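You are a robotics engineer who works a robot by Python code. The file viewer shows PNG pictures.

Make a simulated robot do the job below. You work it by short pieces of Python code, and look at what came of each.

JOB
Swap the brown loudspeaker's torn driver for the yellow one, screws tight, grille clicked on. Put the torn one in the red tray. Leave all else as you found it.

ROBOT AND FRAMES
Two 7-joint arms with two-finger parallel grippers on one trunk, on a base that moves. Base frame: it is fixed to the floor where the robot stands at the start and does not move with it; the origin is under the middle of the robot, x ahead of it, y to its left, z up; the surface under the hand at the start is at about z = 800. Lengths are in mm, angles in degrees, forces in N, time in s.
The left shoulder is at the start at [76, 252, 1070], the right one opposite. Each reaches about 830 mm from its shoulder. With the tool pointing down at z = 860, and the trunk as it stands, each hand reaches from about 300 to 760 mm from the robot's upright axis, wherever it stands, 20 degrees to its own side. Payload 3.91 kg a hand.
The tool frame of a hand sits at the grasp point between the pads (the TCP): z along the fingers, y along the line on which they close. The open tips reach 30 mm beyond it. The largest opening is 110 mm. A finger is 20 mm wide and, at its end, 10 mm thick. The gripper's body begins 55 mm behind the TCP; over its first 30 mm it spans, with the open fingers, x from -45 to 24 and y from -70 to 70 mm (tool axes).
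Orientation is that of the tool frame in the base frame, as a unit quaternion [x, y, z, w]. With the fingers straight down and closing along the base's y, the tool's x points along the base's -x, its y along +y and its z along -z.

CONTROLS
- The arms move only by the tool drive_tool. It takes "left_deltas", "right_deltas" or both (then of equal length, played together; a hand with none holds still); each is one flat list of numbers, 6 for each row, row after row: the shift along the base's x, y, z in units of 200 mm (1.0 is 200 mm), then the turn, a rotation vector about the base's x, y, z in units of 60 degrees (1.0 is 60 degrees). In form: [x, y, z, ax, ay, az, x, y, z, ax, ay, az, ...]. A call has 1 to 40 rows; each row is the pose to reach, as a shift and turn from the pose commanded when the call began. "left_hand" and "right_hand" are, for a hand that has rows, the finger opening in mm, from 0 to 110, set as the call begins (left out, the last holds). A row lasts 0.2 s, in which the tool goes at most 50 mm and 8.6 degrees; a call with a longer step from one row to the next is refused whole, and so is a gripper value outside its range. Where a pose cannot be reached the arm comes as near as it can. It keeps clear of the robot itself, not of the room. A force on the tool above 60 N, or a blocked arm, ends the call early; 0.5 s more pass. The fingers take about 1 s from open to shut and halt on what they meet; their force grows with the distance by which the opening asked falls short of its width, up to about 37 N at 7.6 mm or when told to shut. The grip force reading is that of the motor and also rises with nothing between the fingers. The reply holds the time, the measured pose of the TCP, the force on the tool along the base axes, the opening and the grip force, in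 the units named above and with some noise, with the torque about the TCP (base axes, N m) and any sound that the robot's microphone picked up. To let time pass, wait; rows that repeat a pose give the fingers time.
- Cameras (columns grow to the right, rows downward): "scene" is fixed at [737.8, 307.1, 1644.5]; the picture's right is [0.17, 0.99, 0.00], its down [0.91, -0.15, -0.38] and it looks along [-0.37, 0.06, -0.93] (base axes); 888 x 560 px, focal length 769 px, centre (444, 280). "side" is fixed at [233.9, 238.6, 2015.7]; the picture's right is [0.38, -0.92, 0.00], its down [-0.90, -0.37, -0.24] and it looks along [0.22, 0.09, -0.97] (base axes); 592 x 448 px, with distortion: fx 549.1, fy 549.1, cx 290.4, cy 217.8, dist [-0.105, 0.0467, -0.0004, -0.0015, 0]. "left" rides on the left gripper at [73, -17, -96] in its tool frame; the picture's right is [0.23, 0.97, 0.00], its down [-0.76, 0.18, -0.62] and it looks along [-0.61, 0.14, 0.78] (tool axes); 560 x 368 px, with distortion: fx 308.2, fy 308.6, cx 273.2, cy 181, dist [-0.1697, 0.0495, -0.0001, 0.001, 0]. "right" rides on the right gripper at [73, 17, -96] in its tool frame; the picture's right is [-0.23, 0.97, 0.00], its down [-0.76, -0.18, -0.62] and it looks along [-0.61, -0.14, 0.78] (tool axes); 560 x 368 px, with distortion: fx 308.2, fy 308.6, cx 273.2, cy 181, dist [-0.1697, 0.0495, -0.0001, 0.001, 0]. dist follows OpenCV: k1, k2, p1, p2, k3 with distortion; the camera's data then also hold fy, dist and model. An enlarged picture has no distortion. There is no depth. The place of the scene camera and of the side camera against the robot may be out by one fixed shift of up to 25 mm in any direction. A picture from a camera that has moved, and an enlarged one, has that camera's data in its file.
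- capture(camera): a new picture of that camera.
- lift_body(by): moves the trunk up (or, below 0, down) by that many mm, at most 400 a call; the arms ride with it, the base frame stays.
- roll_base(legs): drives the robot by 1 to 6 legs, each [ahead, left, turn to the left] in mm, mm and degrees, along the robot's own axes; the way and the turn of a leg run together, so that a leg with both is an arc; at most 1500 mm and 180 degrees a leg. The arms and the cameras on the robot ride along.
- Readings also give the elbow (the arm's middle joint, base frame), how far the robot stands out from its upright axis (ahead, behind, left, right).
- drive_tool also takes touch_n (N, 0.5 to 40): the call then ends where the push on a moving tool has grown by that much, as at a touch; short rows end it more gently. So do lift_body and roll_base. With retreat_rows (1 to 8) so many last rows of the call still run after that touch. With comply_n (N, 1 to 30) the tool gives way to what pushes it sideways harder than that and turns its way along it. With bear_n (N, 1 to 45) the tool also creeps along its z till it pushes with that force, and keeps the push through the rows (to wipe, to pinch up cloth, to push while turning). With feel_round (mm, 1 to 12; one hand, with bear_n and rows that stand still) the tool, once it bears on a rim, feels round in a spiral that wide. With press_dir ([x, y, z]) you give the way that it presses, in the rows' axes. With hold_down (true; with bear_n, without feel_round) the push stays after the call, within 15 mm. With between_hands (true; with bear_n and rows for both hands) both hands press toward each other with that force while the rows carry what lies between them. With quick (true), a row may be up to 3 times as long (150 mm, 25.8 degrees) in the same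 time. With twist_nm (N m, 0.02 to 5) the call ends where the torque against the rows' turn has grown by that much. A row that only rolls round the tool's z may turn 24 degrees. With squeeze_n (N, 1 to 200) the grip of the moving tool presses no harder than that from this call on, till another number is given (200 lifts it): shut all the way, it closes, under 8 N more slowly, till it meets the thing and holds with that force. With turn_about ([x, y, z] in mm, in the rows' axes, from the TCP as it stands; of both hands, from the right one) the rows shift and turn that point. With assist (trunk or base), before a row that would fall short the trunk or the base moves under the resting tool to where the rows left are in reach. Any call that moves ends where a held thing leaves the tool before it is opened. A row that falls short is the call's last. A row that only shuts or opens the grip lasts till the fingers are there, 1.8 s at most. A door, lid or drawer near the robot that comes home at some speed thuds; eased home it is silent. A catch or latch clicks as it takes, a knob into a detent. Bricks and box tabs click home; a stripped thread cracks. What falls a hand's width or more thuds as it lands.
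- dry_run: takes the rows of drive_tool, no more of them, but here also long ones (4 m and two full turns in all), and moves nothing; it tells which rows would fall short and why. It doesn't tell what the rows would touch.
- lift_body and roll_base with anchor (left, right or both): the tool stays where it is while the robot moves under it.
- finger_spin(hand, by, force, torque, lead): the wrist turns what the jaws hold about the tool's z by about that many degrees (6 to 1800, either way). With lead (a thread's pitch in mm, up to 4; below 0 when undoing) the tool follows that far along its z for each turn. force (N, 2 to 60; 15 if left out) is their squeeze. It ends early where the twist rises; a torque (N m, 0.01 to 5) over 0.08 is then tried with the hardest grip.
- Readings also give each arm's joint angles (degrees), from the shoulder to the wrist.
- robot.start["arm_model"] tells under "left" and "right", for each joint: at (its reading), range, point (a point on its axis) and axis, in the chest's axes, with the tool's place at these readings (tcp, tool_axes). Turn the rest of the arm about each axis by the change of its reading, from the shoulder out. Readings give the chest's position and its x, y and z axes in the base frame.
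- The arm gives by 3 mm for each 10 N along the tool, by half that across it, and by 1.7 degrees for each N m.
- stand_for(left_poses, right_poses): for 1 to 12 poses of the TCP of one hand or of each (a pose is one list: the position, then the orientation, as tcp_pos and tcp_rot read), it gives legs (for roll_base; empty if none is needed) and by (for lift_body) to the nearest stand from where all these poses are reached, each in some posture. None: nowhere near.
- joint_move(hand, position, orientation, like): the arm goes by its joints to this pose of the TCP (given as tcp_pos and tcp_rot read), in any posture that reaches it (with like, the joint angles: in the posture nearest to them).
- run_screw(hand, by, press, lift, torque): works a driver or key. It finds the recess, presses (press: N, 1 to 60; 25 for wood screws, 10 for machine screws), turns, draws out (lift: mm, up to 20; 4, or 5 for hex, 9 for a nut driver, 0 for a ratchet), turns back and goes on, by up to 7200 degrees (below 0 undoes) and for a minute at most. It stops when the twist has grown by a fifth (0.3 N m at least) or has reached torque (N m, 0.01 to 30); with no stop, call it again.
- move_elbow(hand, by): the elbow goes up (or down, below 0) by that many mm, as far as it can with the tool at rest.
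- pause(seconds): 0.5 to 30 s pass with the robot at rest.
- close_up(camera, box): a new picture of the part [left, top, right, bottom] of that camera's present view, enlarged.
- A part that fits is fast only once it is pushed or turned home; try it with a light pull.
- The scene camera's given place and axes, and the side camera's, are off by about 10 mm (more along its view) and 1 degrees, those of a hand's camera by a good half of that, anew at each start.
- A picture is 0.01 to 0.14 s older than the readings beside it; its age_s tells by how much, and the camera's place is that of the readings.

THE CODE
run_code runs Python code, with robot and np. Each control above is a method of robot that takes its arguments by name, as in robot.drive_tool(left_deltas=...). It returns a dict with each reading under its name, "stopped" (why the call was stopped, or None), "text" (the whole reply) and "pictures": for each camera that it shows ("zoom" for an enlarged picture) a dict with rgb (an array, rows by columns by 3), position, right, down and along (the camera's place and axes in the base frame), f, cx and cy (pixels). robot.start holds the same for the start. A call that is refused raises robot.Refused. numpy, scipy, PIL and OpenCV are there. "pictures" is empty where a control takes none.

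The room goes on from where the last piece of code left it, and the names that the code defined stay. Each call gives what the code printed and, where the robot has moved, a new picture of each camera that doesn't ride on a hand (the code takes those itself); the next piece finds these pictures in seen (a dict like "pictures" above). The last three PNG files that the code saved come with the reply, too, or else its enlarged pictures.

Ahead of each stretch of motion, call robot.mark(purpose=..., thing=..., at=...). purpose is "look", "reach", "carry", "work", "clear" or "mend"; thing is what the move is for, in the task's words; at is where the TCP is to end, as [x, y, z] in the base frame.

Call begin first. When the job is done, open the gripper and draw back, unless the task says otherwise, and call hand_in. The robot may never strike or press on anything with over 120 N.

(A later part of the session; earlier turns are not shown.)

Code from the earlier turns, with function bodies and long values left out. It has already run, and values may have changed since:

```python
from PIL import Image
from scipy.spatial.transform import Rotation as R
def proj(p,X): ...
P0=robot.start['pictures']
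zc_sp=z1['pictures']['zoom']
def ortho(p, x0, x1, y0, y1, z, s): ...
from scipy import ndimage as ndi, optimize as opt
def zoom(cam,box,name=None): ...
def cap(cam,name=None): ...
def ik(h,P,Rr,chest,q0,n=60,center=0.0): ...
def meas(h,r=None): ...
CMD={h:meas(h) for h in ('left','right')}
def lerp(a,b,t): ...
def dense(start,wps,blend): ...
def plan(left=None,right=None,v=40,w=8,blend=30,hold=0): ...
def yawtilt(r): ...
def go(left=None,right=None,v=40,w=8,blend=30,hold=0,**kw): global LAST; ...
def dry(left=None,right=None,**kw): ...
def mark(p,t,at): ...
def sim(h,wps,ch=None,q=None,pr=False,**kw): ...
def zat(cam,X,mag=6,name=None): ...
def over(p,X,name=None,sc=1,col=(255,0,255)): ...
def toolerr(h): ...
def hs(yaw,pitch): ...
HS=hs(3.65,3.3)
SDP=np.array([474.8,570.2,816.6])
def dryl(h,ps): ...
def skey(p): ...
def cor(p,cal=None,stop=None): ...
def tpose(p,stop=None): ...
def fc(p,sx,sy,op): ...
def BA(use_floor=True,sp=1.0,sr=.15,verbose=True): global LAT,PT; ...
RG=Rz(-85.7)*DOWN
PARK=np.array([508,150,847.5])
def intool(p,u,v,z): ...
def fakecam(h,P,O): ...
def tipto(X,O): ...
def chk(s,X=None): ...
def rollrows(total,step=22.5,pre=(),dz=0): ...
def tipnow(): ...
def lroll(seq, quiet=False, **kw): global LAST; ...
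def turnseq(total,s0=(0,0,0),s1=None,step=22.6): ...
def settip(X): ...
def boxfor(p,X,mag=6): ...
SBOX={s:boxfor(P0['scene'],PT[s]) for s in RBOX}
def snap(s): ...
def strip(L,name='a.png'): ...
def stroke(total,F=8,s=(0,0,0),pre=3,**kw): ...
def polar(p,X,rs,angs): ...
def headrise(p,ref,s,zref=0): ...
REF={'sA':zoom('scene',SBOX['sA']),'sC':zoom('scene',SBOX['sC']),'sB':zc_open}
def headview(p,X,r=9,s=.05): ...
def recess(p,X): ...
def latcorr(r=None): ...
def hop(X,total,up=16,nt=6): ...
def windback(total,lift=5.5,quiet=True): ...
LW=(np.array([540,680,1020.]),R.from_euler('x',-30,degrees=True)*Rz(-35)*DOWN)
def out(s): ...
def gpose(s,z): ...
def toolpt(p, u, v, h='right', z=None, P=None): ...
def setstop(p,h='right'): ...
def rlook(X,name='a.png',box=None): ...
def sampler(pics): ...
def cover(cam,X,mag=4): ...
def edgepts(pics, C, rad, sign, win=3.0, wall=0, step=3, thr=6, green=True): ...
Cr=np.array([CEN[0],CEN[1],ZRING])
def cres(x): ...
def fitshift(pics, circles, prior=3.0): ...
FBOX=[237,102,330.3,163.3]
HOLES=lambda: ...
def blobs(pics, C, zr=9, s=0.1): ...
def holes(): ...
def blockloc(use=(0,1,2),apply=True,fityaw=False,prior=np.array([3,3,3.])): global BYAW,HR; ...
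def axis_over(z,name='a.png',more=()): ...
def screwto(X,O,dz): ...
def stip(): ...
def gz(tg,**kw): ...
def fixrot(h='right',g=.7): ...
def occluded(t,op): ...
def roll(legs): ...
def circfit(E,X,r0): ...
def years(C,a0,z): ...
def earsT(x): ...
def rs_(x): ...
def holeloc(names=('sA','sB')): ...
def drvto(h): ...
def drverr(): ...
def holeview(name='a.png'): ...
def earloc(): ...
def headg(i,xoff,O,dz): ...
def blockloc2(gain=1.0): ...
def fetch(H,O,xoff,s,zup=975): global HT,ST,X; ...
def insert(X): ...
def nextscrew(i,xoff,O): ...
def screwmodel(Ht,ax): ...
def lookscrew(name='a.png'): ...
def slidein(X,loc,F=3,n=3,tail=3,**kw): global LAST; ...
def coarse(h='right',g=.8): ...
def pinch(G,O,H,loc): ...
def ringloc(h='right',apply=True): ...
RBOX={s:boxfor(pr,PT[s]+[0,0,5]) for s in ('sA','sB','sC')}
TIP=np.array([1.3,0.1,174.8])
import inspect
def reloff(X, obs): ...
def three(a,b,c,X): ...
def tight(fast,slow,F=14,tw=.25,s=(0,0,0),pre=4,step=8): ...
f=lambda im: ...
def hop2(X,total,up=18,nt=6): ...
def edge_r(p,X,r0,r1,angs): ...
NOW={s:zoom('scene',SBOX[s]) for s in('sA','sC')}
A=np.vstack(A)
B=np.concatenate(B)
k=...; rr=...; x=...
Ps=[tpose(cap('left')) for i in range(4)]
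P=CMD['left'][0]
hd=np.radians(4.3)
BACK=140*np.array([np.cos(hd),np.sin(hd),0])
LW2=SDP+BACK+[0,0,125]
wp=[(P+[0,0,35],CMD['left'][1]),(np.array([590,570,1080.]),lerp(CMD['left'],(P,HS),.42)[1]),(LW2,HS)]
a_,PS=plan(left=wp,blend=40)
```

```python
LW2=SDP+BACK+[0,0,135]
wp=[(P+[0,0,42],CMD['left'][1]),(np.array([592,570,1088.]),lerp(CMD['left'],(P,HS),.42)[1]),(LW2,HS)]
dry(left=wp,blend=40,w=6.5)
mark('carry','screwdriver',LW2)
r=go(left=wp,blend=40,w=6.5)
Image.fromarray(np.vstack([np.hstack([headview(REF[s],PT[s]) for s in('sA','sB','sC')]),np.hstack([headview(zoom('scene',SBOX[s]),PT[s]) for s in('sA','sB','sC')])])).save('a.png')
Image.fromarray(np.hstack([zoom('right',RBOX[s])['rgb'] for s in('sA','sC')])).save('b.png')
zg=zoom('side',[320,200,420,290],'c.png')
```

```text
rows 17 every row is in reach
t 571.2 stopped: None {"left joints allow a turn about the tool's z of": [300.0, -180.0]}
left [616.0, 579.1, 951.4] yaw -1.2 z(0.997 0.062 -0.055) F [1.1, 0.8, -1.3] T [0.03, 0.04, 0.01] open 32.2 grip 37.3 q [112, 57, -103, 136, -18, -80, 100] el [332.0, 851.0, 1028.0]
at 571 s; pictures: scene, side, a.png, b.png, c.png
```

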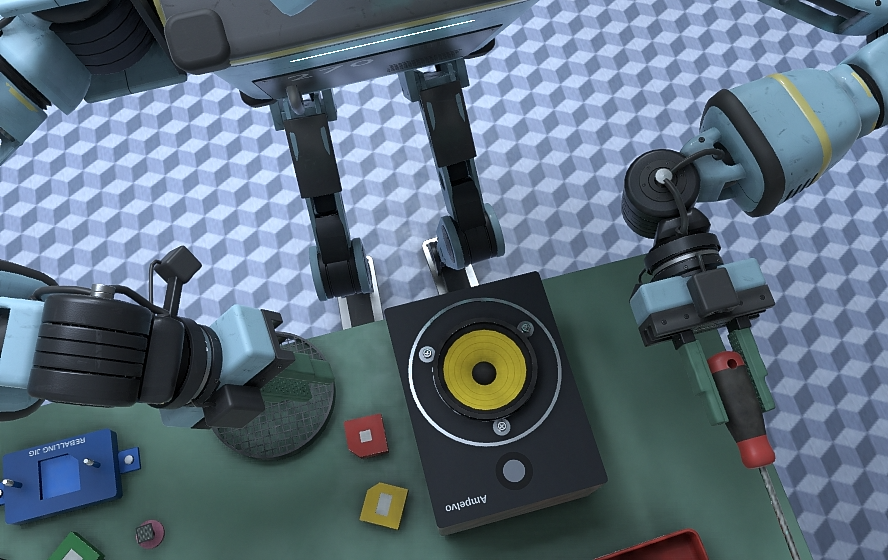

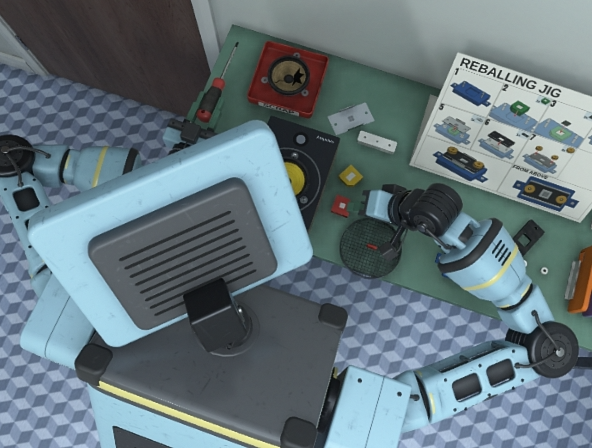

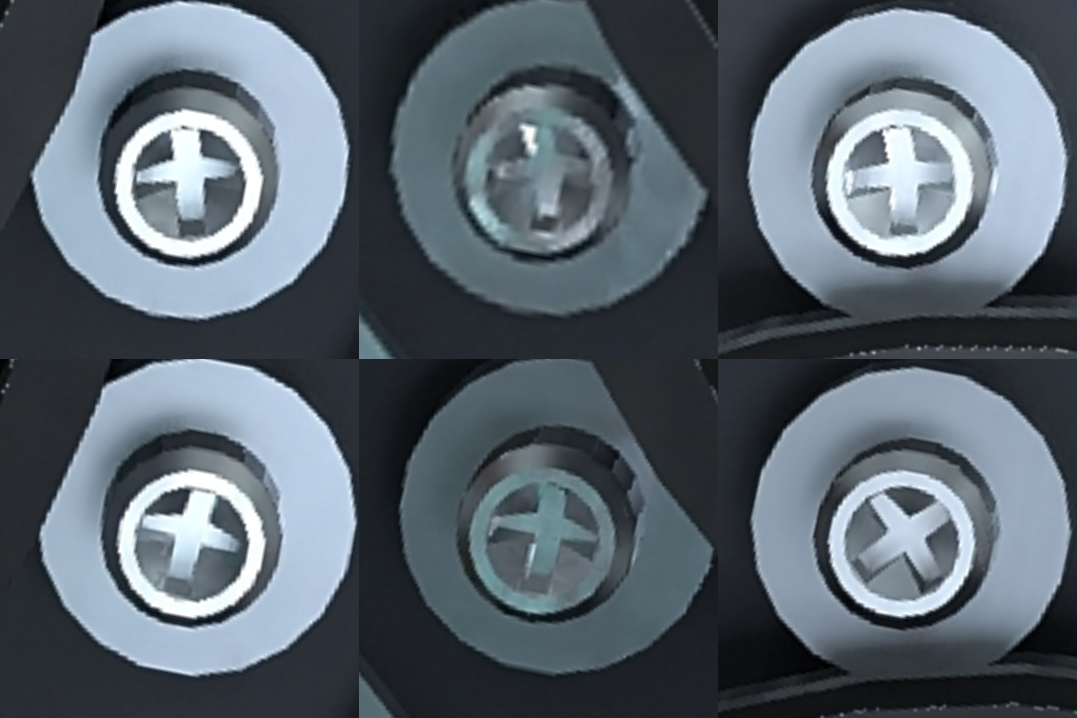

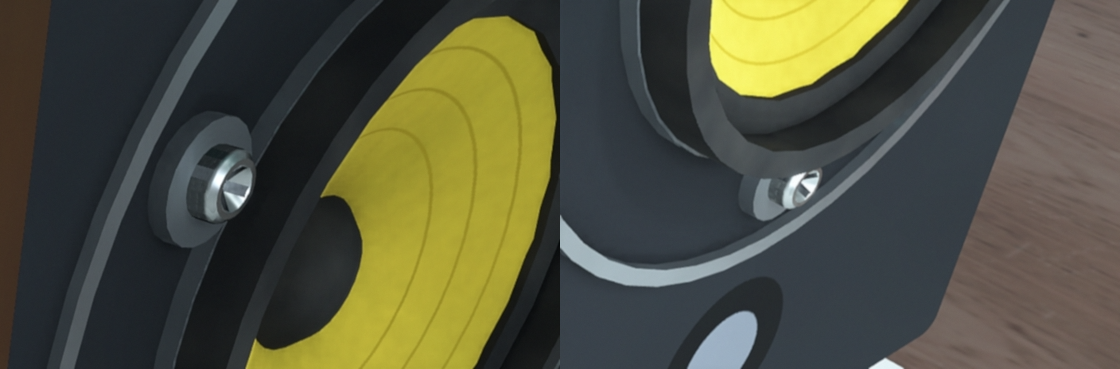

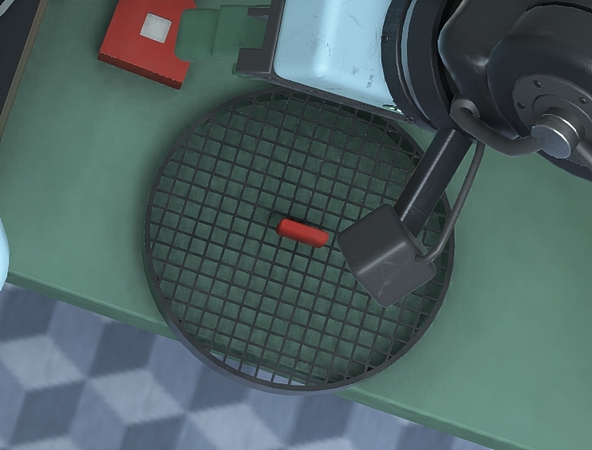

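```python
ringloc('right');print(CMD['right'][0],PARK,yawtilt(RG))
wp=[(PARK+[4,6,70],RG),(PARK+[0,0,24],RG)]
dry(right=wp);sim('right',wp)
mark('reach','grille',PARK)
r=go(right=wp,right_hand=24,squeeze_n=200)
p=cap('right');z=zoom('right',FBOX) if isinstance(FBOX,list) else None
T0=np.r_[PARK[:2],830]
Image.fromarray(np.hstack([over(p,[T0,T0+[0,12,0],T0-[0,12,0]])[:368],zat('right',T0,3)['rgb'][:368]])).save('a.png')
```

```text
ring: hand is off by [-1.13  0.09 -0.77] resid 0.18 n 79
[538.87 200.09 959.23] [508.  150.  847.5] yaw -85.7 z(0.000 0.000 -1.000)
rows 16 every row is in reach
  sim end [116.  51. -85. 130. -93.  92. -12.] 0.0 [ 437. -150. 1050.]
t 574.9 stopped: None {"right joints allow a turn about the tool's z of": [180.0, -160.0]}
right [509.5, 151.0, 872.8] yaw -86.2 z(-0.000 0.006 -1.000) F [0.1, 0.9, -0.1] T [0.02, -0.02, 0.0] open 24.4 grip 0.0 q [115, 51, -84, 129, -93, 93, -12] el [435.0, -149.0, 1049.0]
at 575 s; pictures: scene, side, a.png
```

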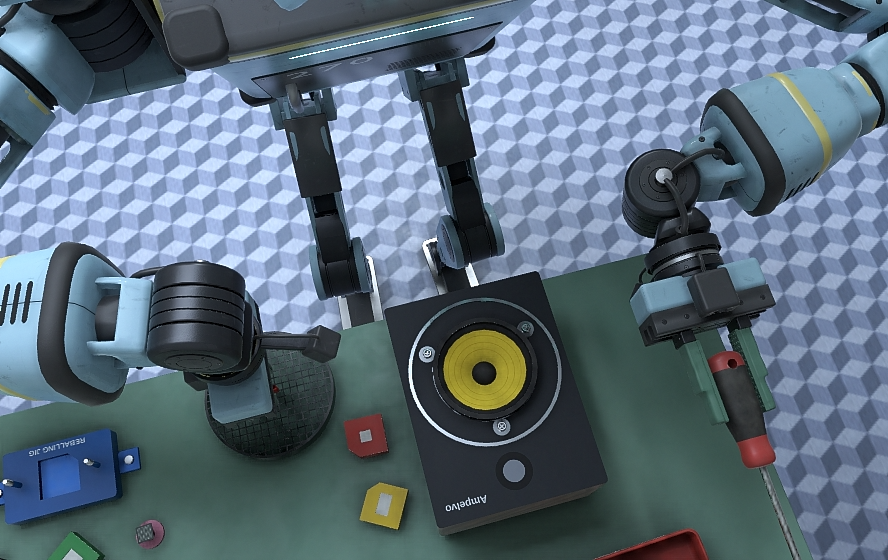

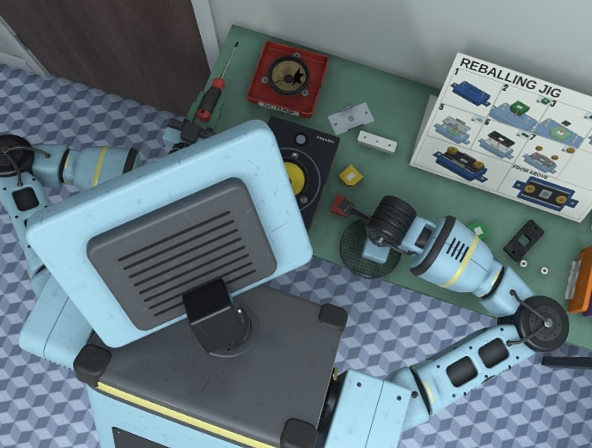

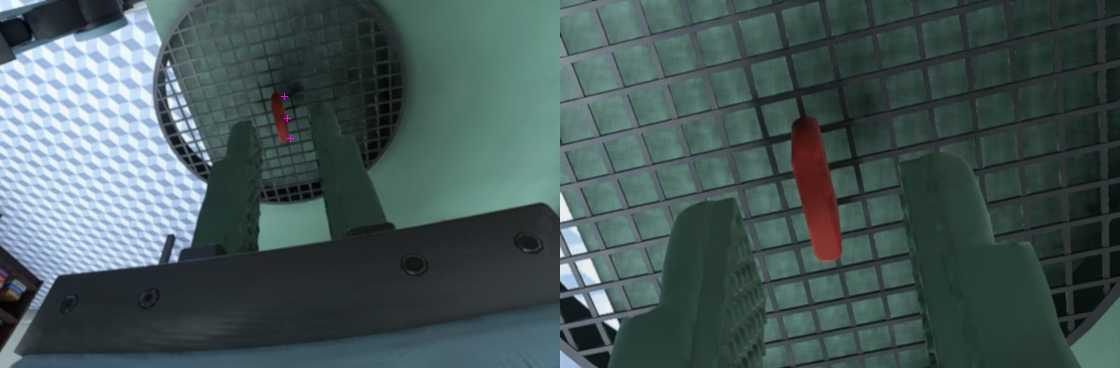

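```python
z=zat('right',T0,6);Image.fromarray(z['rgb']).resize((1120,738)).save('a.png')
z3=zat('right',T0,3)
for uv in [(247,150),(268,260),(258,204)]: print(toolpt(z3,*uv,z=830))
p=cap('right')
pts=[(152,90),(157,45),(180,152),(235,196),(280,203),(335,188),(385,140),(406,75),(398,35)]
Q=np.array([toolpt(p,u,v,z=815) for u,v in pts]);A=np.c_[2*Q[:,:2],np.ones(len(Q))];x=np.linalg.lstsq(A,(Q[:,:2]**2).sum(1),rcond=None)[0];print(x[:2],np.sqrt(x[2]+x[:2]@x[:2]));toolerr('right')
```

```text
[506.13 159.35 830.  ]
[506.75 137.85 830.  ]
[506.54 149.24 830.  ]
[505.92 150.45] 68.01452421656737
right camera-derived TCP [505.92 150.06 873.98] minus reading [-3.58 -0.94  1.18] [-0.   -0.07  0.02] minus cmd [-2.08  0.06  2.48] [ 0.32 -0.06 -0.47]
at 575 s; pictures: a.png
```

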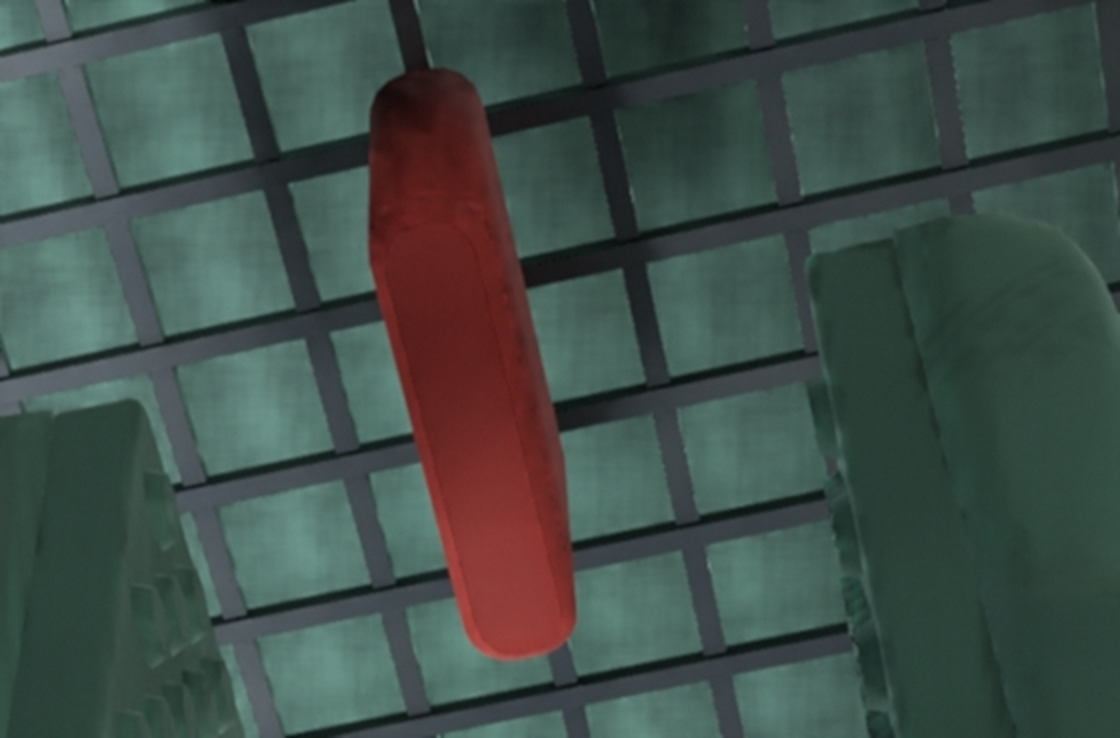

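```python
G=np.array([506.4,148.6,847.0])
mark('reach','grille',G)
r=gz((G,RG),v=12)
r=go(right=[(G,RG)],right_hand=0)
p=cap('right');Image.fromarray(np.hstack([p['rgb'][:368],zat('right',T0,3)['rgb'][:368]])).save('a.png')
```

```text
t 576.0 stopped: None {"right joints allow a turn about the tool's z of": [180.0, -160.0]}
right [508.3, 150.0, 848.4] yaw -86.2 z(-0.000 0.006 -1.000) F [-0.8, 0.0, 0.9] T [0.0, 0.0, 0.0] open 24.4 grip 0.0 q [112, 52, -86, 129, -97, 91, -12] el [434.0, -154.0, 1037.0]
t 576.8 stopped: None {'left_mean force': [-0.24, -0.25, -0.89], 'right_mean force': [-0.11, -0.04, 0.01], "right joints allow a turn about the tool's z of": [180.0, -160.0]}
right [508.4, 149.9, 848.4] yaw -86.2 z(-0.000 0.006 -1.000) F [-0.3, -0.7, 0.9] T [-0.04, 0.04, 0.02] open 4.1 grip 36.7 q [112, 52, -86, 129, -97, 91, -12] el [434.0, -154.0, 1037.0]
at 577 s; pictures: scene, side, a.png
```

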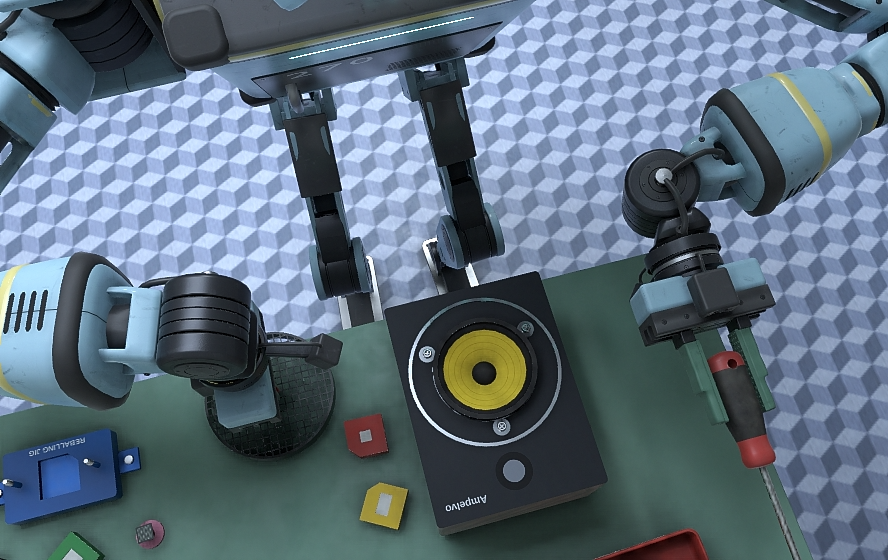

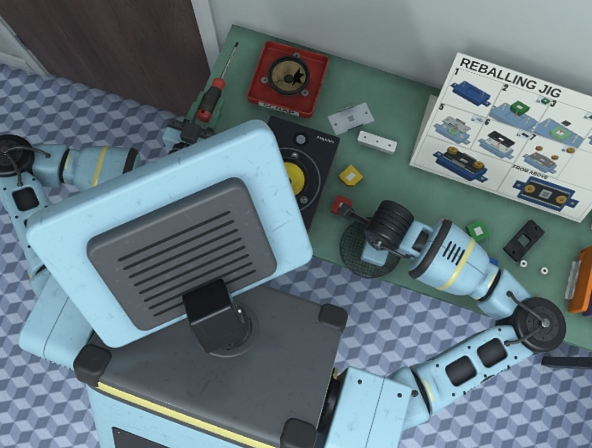

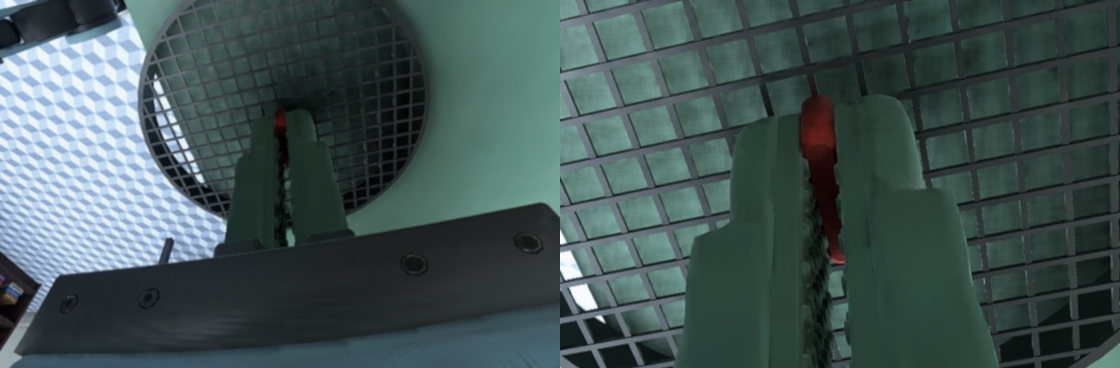

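```python
GH=np.r_[Cr[:2],953+9.]
mark('carry','grille',np.r_[Cr[:2],953])
wp=[(np.array([508,160,998.]),RG),(np.r_[Cr[:2],998.],RG),(GH,RG)]
r=go(right=wp,blend=30,v=36)
p=cap('right');zs=zoom('scene',[390,280,590,460]);zd=zoom('side',[250,135,350,225])
Image.fromarray(p['rgb']).resize((1120,736)).save('a.png'); Image.fromarray(zs['rgb']).save('b.png'); Image.fromarray(zd['rgb']).save('c.png')
```

```text
t 579.9 stopped: None {"right joints allow a turn about the tool's z of": [180.0, -160.0]}
right [548.5, 371.2, 962.5] yaw -86.1 z(0.004 0.007 -1.000) F [0.8, 0.0, -0.5] T [-0.01, 0.01, 0.02] open 4.1 grip 37.1 q [128, 11, -83, 96, -83, 97, -4] el [522.0, 66.0, 1110.0]
at 580 s; pictures: scene, side, a.png, b.png, c.png
```

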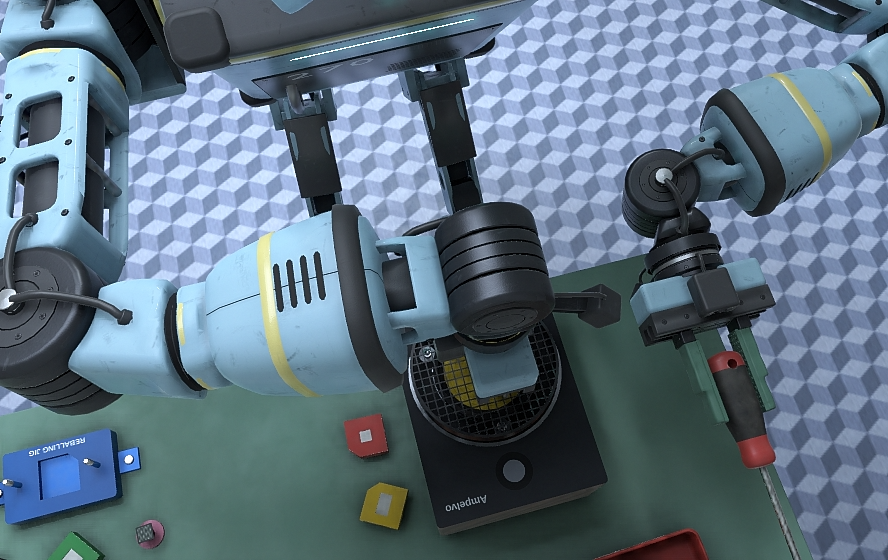

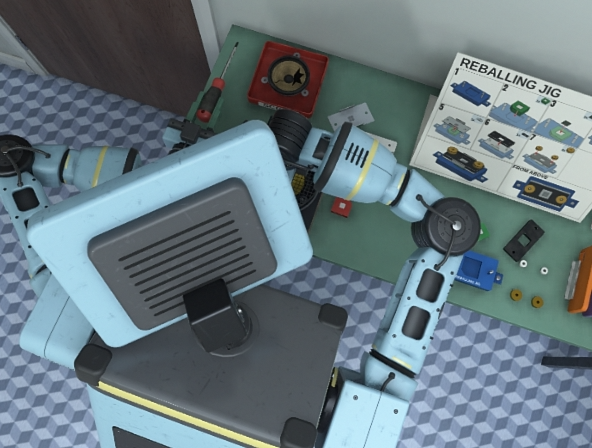

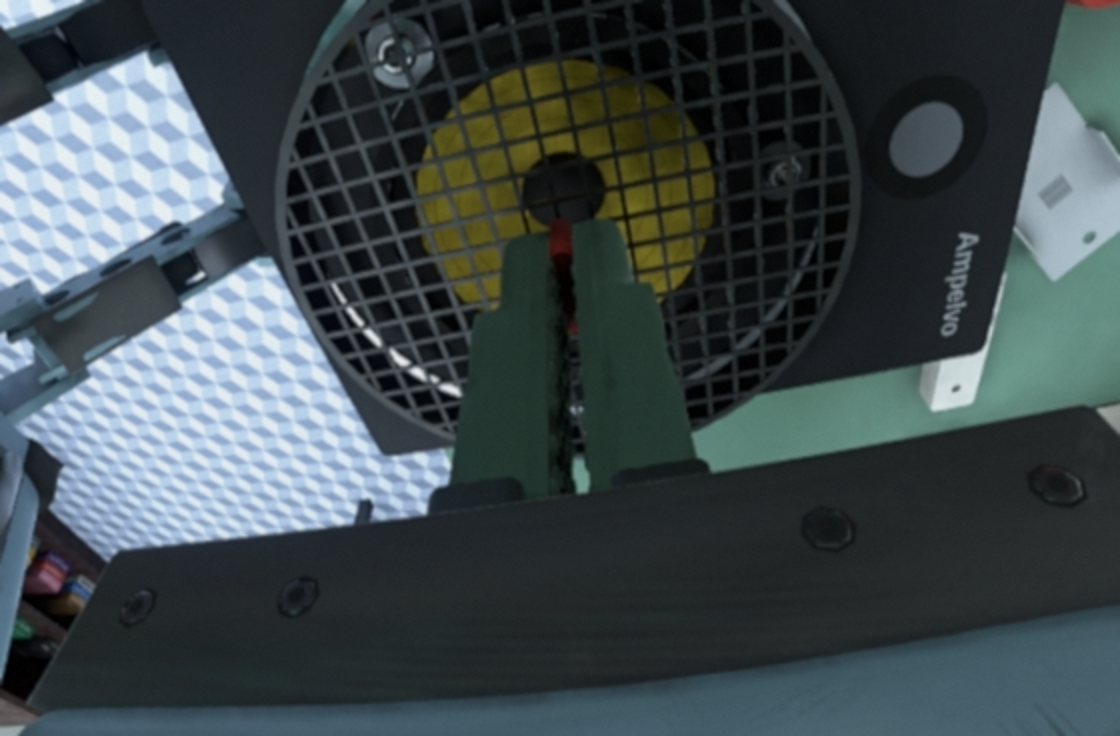

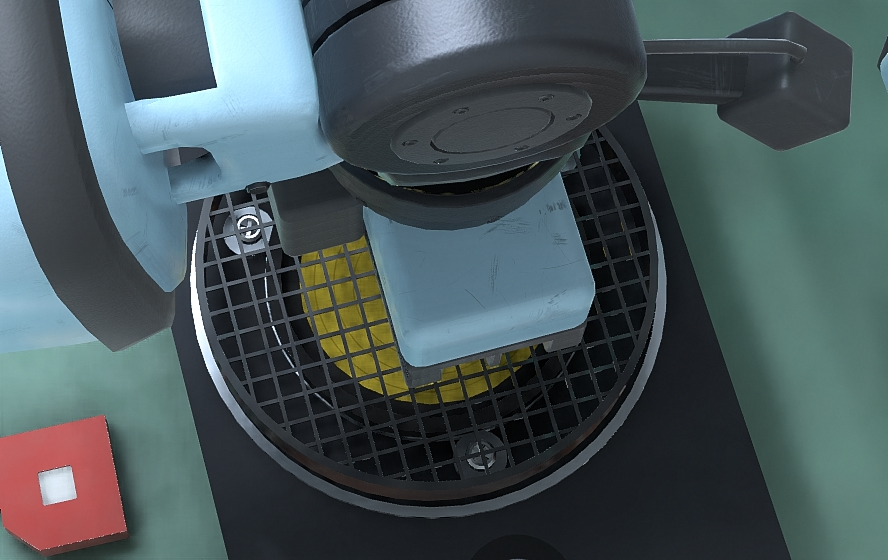

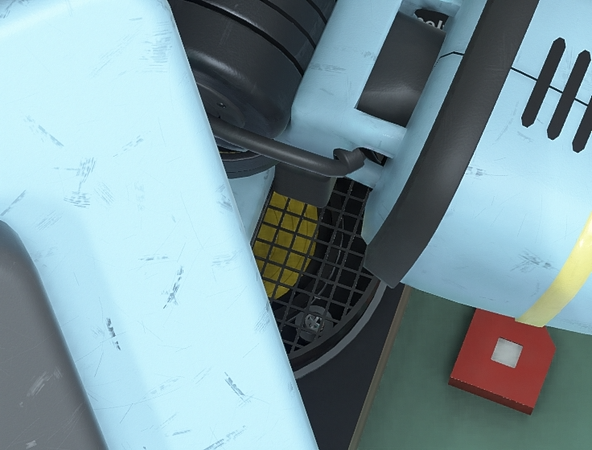

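```python
from PIL import ImageDraw
def ocirc(p,z,circs,r=80,s=.2):
    im=ortho(cor(p),Cr[0]-r,Cr[0]+r,Cr[1]-r,Cr[1]+r,z,s).astype(float)
    im=np.clip(255*(im/255)**.6,0,255).astype(np.uint8);I=Image.fromarray(im);D=ImageDraw.Draw(I);c=r/s
    for q in circs:
        for a_ in np.radians(np.arange(0,360,6)): D.point((c+q/s*np.cos(a_),c+q/s*np.sin(a_)),fill=(255,0,255));D.point((c+q/s*np.cos(a_)+1,c+q/s*np.sin(a_)),fill=(255,0,255))
    return np.array(I)
zs=zoom('scene',[400,320,580,450])
Image.fromarray(np.hstack([ocirc(zs,930.3,[69]),ocirc(P0['scene'],921,[69])])).save('a.png')
zr=zoom('right',[130,0,440,230])
Image.fromarray(np.hstack([ocirc(zr,930.3,[69]),ocirc(zr,912,[10,37,56.9])])).save('b.png')
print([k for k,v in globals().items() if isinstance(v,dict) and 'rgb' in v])
```

```text
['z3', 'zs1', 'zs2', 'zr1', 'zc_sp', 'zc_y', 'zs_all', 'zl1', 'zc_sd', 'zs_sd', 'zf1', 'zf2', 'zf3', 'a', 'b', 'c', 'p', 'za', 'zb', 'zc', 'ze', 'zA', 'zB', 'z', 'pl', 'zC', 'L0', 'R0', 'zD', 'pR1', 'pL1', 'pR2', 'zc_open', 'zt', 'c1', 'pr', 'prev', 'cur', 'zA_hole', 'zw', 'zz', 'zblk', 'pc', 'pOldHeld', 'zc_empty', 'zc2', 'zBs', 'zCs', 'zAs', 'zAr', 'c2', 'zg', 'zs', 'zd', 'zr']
at 580 s; pictures: a.png, b.png
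```

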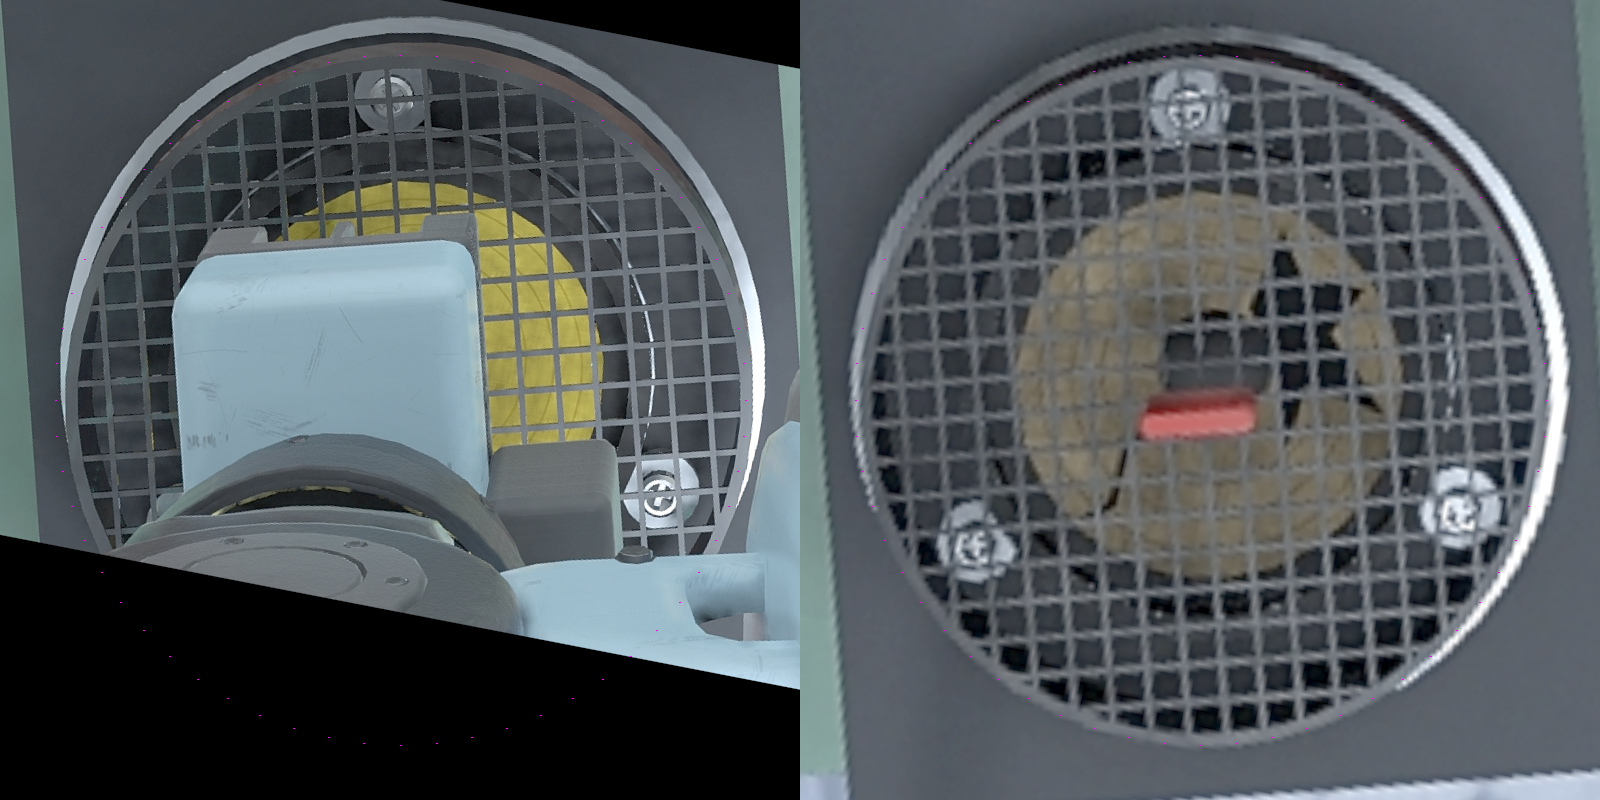

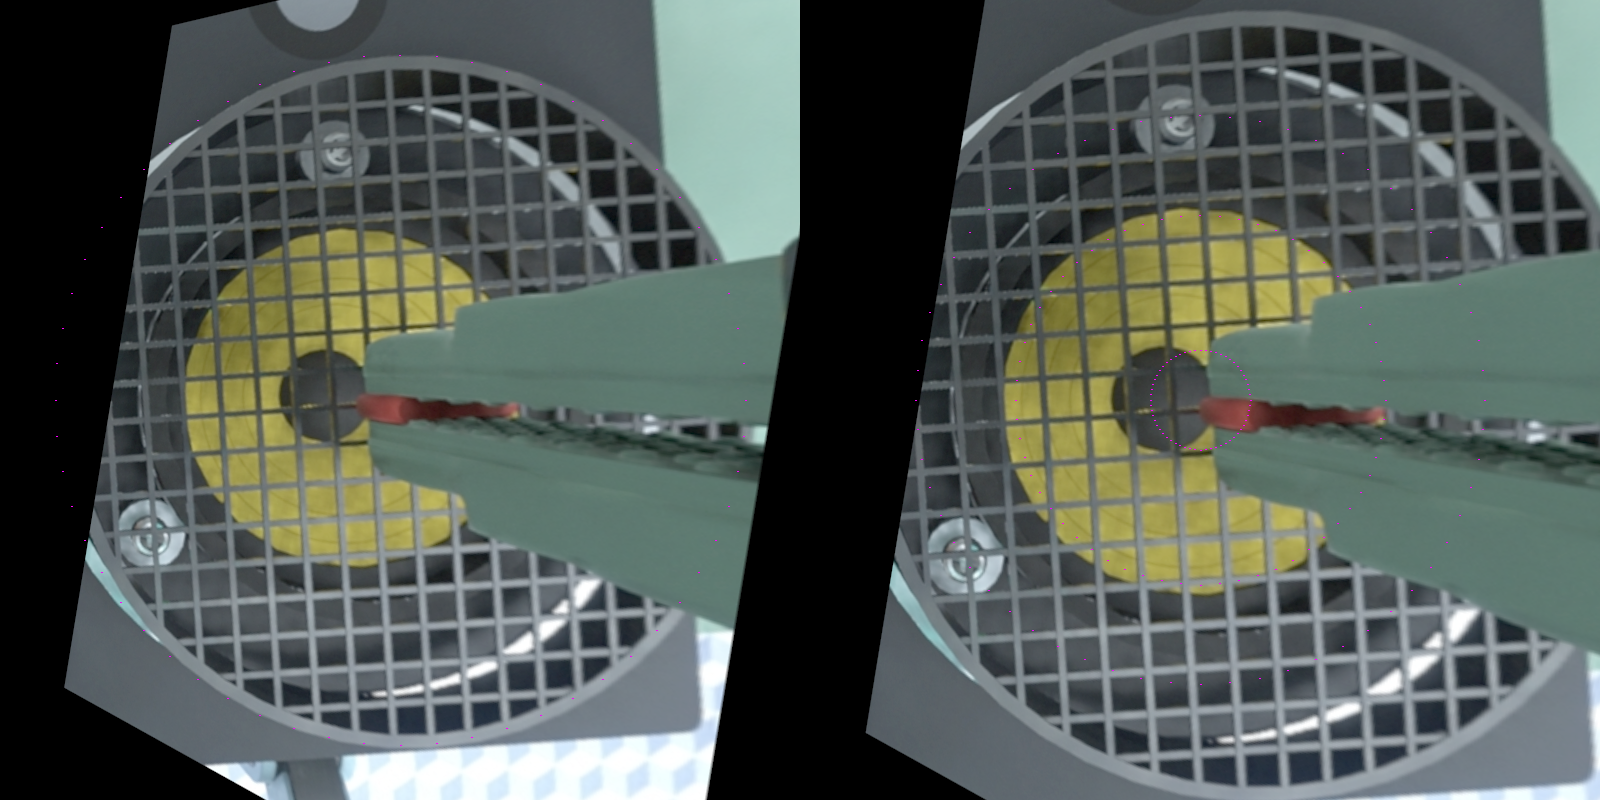

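```python
g=np.mgrid[-5:68:.4,-68:68:.4].reshape(2,-1).T
rr=np.linalg.norm(g,axis=1);g=g[(rr<68.5)&((g[:,0]>39)|(g[:,1]>47)|(g[:,1]<-19))&(rr>44)]
def samp(p,pts):
    uv=proj(cor(p),pts);v=ndi.map_coordinates(np.clip(p['rgb'][...,2].astype(float),0,75),[uv[:,1],uv[:,0]],order=1);v=v-v.mean();return v/np.linalg.norm(v)
ref=samp(zc_sp,np.c_[g+Cr[:2],np.full(len(g),921.)])
from scipy.optimize import minimize
def cost(x):
    c_,s_=np.cos(np.radians(x[2])),np.sin(np.radians(x[2]))
    return -ref@samp(zs,np.c_[g@np.array([[c_,s_],[-s_,c_]])+Cr[:2]+x[:2],np.full(len(g),930.3)])
o=minimize(cost,[0,-1.5,-.5],method='Nelder-Mead',options=dict(initial_simplex=np.array([0,-1.5,-.5])+np.r_[np.zeros((1,3)),np.eye(3)*.5]));print(o.x,o.fun)
```

```text
[ 0.02 -1.53 -0.14] -0.699748725001548
at 580 s; pictures: none, as the robot has not moved
```

```python
CMD['right']=(np.r_[Cr[:2]+o.x[:2],962.3],RG)
r=go(right=[(np.r_[Cr[:2],958.5],RG),(np.r_[Cr[:2],953.],RG)],v=3,blend=1,touch_n=4)
print(r.get('heard'))
zs=zoom('scene',[400,320,580,450]);zt_=meas('right')[0][2]-32
Image.fromarray(np.hstack([ocirc(zs,zt_,[69]),ocirc(zc_sp,921,[69])])).save('a.png')
```

```text
Traceback (most recent call last):
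  File "code18", line 47, in go
    a,PS=plan(left,right,v,w,blend,hold)
         ~~~~^^^^^^^^^^^^^^^^^^^^^^^^^^^
  File "code18", line 35, in plan
    n=max(sample(D,v,w) for D in Ds.values())
  File "code18", line 35, in <genexpr>
    n=max(sample(D,v,w) for D in Ds.values())
          ~~~~~~^^^^^^^
  File "code18", line 21, in sample
    s=np.r_[0,np.cumsum([cost(a,b,v,w)+1e-9 for a,b in zip(D,D[1:])])]
                         ~~~~^^^^^^^^^
TypeError: cost() takes 1 positional argument but 4 were given
at 580 s; pictures: none, as the robot has not moved
```

```python
import linecache
L=linecache.getlines('code18');print(''.join(L[:26]))
```

```text
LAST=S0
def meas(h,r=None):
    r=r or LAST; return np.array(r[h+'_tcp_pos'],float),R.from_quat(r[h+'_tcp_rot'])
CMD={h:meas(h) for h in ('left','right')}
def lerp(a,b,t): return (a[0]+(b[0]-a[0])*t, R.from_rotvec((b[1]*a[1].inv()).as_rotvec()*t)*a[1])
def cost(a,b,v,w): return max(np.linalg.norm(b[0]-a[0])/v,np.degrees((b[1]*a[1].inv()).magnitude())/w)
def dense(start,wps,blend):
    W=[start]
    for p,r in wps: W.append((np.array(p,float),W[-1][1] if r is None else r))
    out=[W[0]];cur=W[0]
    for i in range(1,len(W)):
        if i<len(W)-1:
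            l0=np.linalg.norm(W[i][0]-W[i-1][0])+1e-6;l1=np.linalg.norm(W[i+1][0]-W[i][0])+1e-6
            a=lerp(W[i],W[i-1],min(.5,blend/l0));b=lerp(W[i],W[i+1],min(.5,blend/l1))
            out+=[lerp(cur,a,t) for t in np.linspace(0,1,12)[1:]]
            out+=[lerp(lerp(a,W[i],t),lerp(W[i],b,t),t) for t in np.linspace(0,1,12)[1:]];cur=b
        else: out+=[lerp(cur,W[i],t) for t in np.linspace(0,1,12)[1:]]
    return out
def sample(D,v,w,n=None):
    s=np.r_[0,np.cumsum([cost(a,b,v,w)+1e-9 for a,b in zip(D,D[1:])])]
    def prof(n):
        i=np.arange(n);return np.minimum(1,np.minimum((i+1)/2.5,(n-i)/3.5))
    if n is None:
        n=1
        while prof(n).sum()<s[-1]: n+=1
at 580 s; pictures: none, as the robot has not moved
```

```python
exec(L[5])
r=go(right=[(np.r_[Cr[:2],958.5],RG),(np.r_[Cr[:2],953.],RG)],v=3,blend=1,touch_n=4)
print(r.get('heard'))
zs=zoom('scene',[400,320,580,450]);zt_=meas('right')[0][2]-32
Image.fromarray(np.hstack([ocirc(zs,zt_,[69]),ocirc(zc_sp,921,[69])])).save('a.png')
```

```text
Traceback (most recent call last):
  File "code18", line 47, in go
    a,PS=plan(left,right,v,w,blend,hold)
         ~~~~^^^^^^^^^^^^^^^^^^^^^^^^^^^
  File "code18", line 35, in plan
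    n=max(sample(D,v,w) for D in Ds.values())
  File "code18", line 35, in <genexpr>
    n=max(sample(D,v,w) for D in Ds.values())
          ~~~~~~^^^^^^^
  File "code18", line 21, in sample
    s=np.r_[0,np.cumsum([cost(a,b,v,w)+1e-9 for a,b in zip(D,D[1:])])]
                         ~~~~^^^^^^^^^
TypeError: cost() takes 1 positional argument but 4 were given
at 580 s; pictures: none, as the robot has not moved
```

```python
def cost(a,b,v,w): return max(np.linalg.norm(b[0]-a[0])/v,np.degrees((b[1]*a[1].inv()).magnitude())/w)
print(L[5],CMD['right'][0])
r=go(right=[(np.r_[Cr[:2],958.5],RG),(np.r_[Cr[:2],953.],RG)],v=3,blend=1,touch_n=4)
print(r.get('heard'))
zs=zoom('scene',[400,320,580,450]);zt_=meas('right')[0][2]-32
Image.fromarray(np.hstack([ocirc(zs,zt_,[69]),ocirc(zc_sp,921,[69])])).save('a.png')
```

```text
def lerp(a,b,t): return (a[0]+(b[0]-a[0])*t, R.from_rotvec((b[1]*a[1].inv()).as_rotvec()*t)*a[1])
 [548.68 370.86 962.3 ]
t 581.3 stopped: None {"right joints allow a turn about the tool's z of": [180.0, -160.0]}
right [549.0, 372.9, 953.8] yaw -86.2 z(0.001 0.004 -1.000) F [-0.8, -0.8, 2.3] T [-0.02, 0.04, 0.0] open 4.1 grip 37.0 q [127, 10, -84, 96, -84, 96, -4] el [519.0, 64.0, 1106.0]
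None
at 581 s; pictures: scene, side, a.png
```

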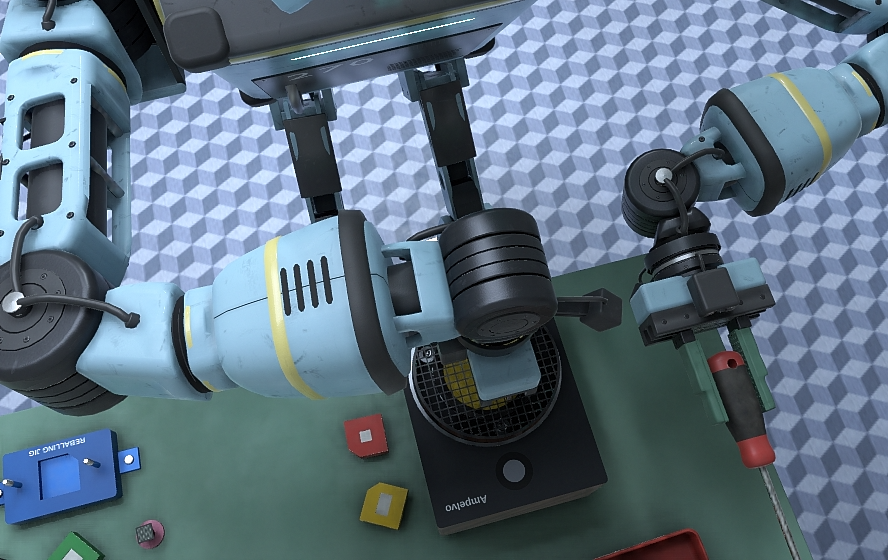

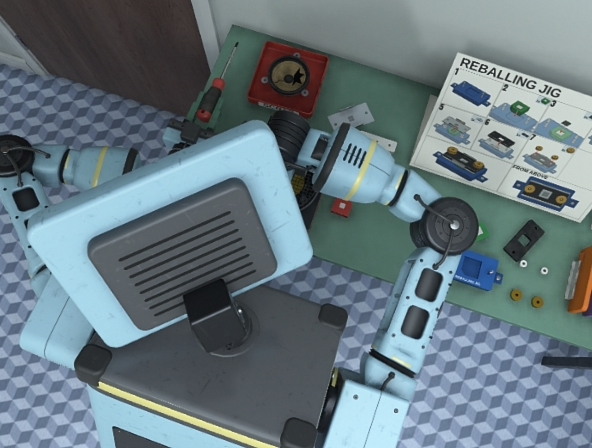

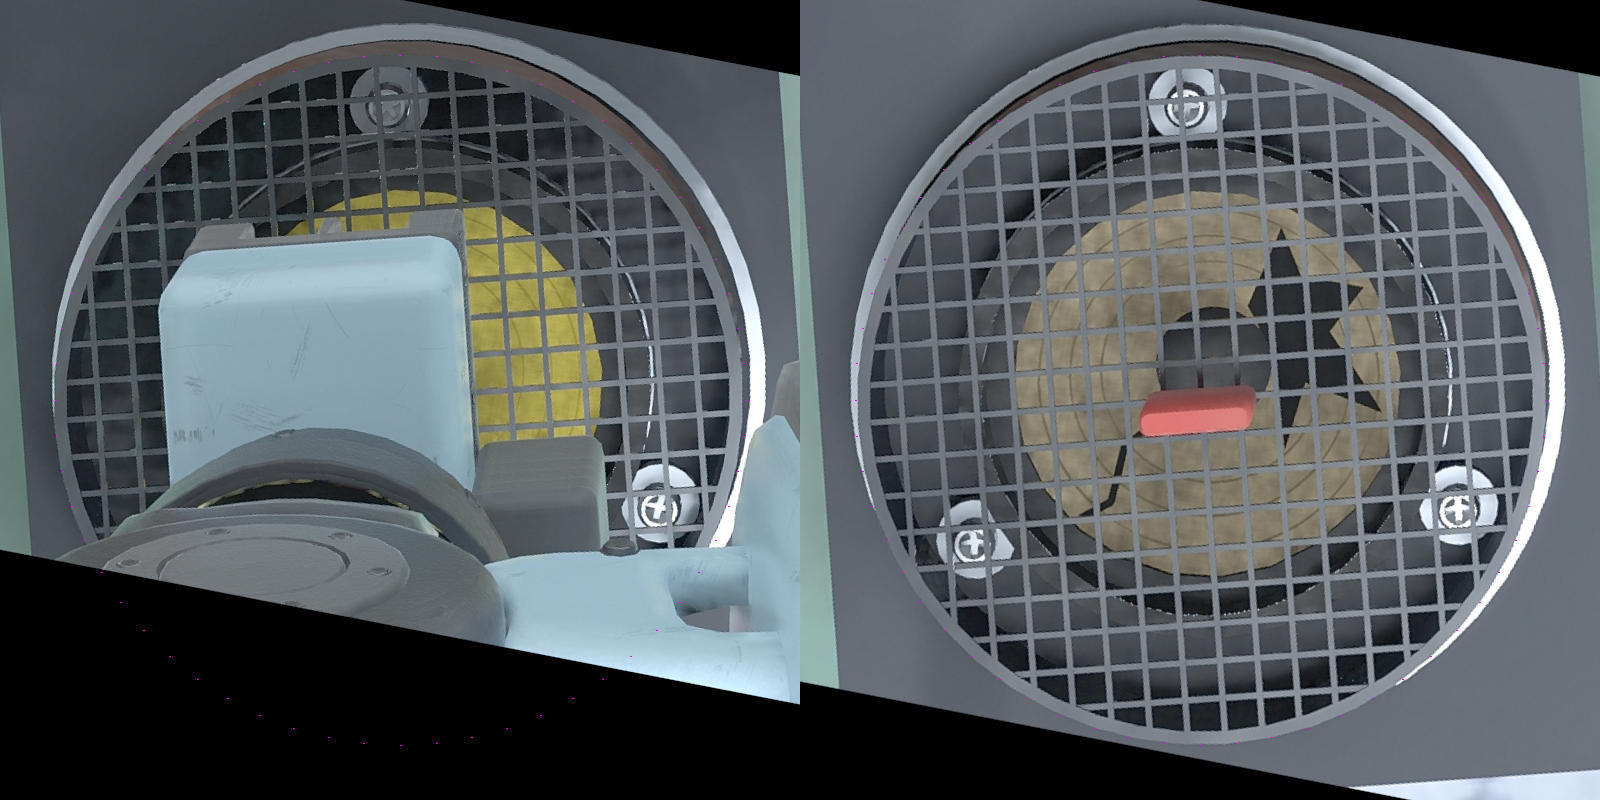

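```python
mark('work','grille',np.r_[Cr[:2],952])
r=go(right=[(CMD['right'][0]+[0,-.4,0],RG)],hold=5,bear_n=22)
print(r['text'])
def gmatch(p,z=921.,x0=(0,0,0)):
    def cf(x):
        c_,s_=np.cos(np.radians(x[2])),np.sin(np.radians(x[2]))
        return -ref@samp(p,np.c_[g@np.array([[c_,s_],[-s_,c_]])+Cr[:2]+x[:2],np.full(len(g),z)])
    o=minimize(cf,x0,method='Nelder-Mead',options=dict(initial_simplex=np.array(x0)+np.r_[np.zeros((1,3)),np.eye(3)*.5]));return o.x,o.fun
print('before',gmatch(zs));zs=zoom('scene',[400,320,580,450]);print('after',gmatch(zs))
Image.fromarray(np.hstack([ocirc(zs,921,[69]),ocirc(zc_sp,921,[69])])).save('a.png')
```

```text
t 582.7 stopped: None {'left_mean force': [-0.13, 0.15, -0.6], 'right_mean force': [-0.95, -3.4, 19.81], "right joints allow a turn about the tool's z of": [200.0, -160.0], 'heard': 'snap'}
right [548.4, 372.5, 953.1] yaw -86.0 z(0.004 0.004 -1.000) F [-0.8, -4.7, 21.8] T [-0.17, 0.12, 0.01] open 4.1 grip 36.7 q [127, 10, -84, 96, -84, 96, -4] el [524.0, 67.0, 1102.0]
time_s: 582.7
left_tcp_pos: [614.7, 578.7, 952.5]
left_tcp_rot: [-0.021, 0.726, 0.024, 0.687]
left_ft_force: [-0.6, 0.7, -0.6]
left_mean force: [-0.13, 0.15, -0.6]
left_ft_torque: [0.01, 0.01, -0.03]
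left_opening: 32.2
left_grip_force: 37.1
left_joint angles: [111.6, 57.0, -102.7, 135.8, -17.8, -80.1, 99.8]
left_elbow: [330.4, 850.0, 1028.4]
right_tcp_pos: [548.4, 372.5, 953.1]
right_tcp_rot: [0.682, 0.731, 0.003, 0.0]
right_ft_force: [-0.8, -4.7, 21.8]
right_mean force: [-0.95, -3.4, 19.81]
right_ft_torque: [-0.17, 0.12, 0.01]
right_opening: 4.1
right_grip_force: 36.7
right_joint angles: [126.9, 10.5, -83.8, 95.7, -84.4, 96.3, -3.7]
right_elbow: [524.2, 67.4, 1102.1]
right joints allow a turn about the tool's z of: [200.0, -160.0]
trunk travel left (down, up): [-335.0, 180.0]
robot x, y, heading: [93.1, 316.3, 4.3]
stands out: [570.0, 310.0, 583.0, 340.0]
chest position: [151.9, 321.5, 1081.8]
chest axes: [[0.8487, 0.0655, -0.5248], [-0.0767, 0.9971, 0.0004], [0.5232, 0.0399, 0.8513]]
heard: snap
before (array([ 0.15,  0.74, -0.17]), np.float64(-0.7271720709723933))
after (array([-0.06, -0.14, -0.15]), np.float64(-0.7805891766777933))
at 583 s; pictures: scene, side, a.png
```

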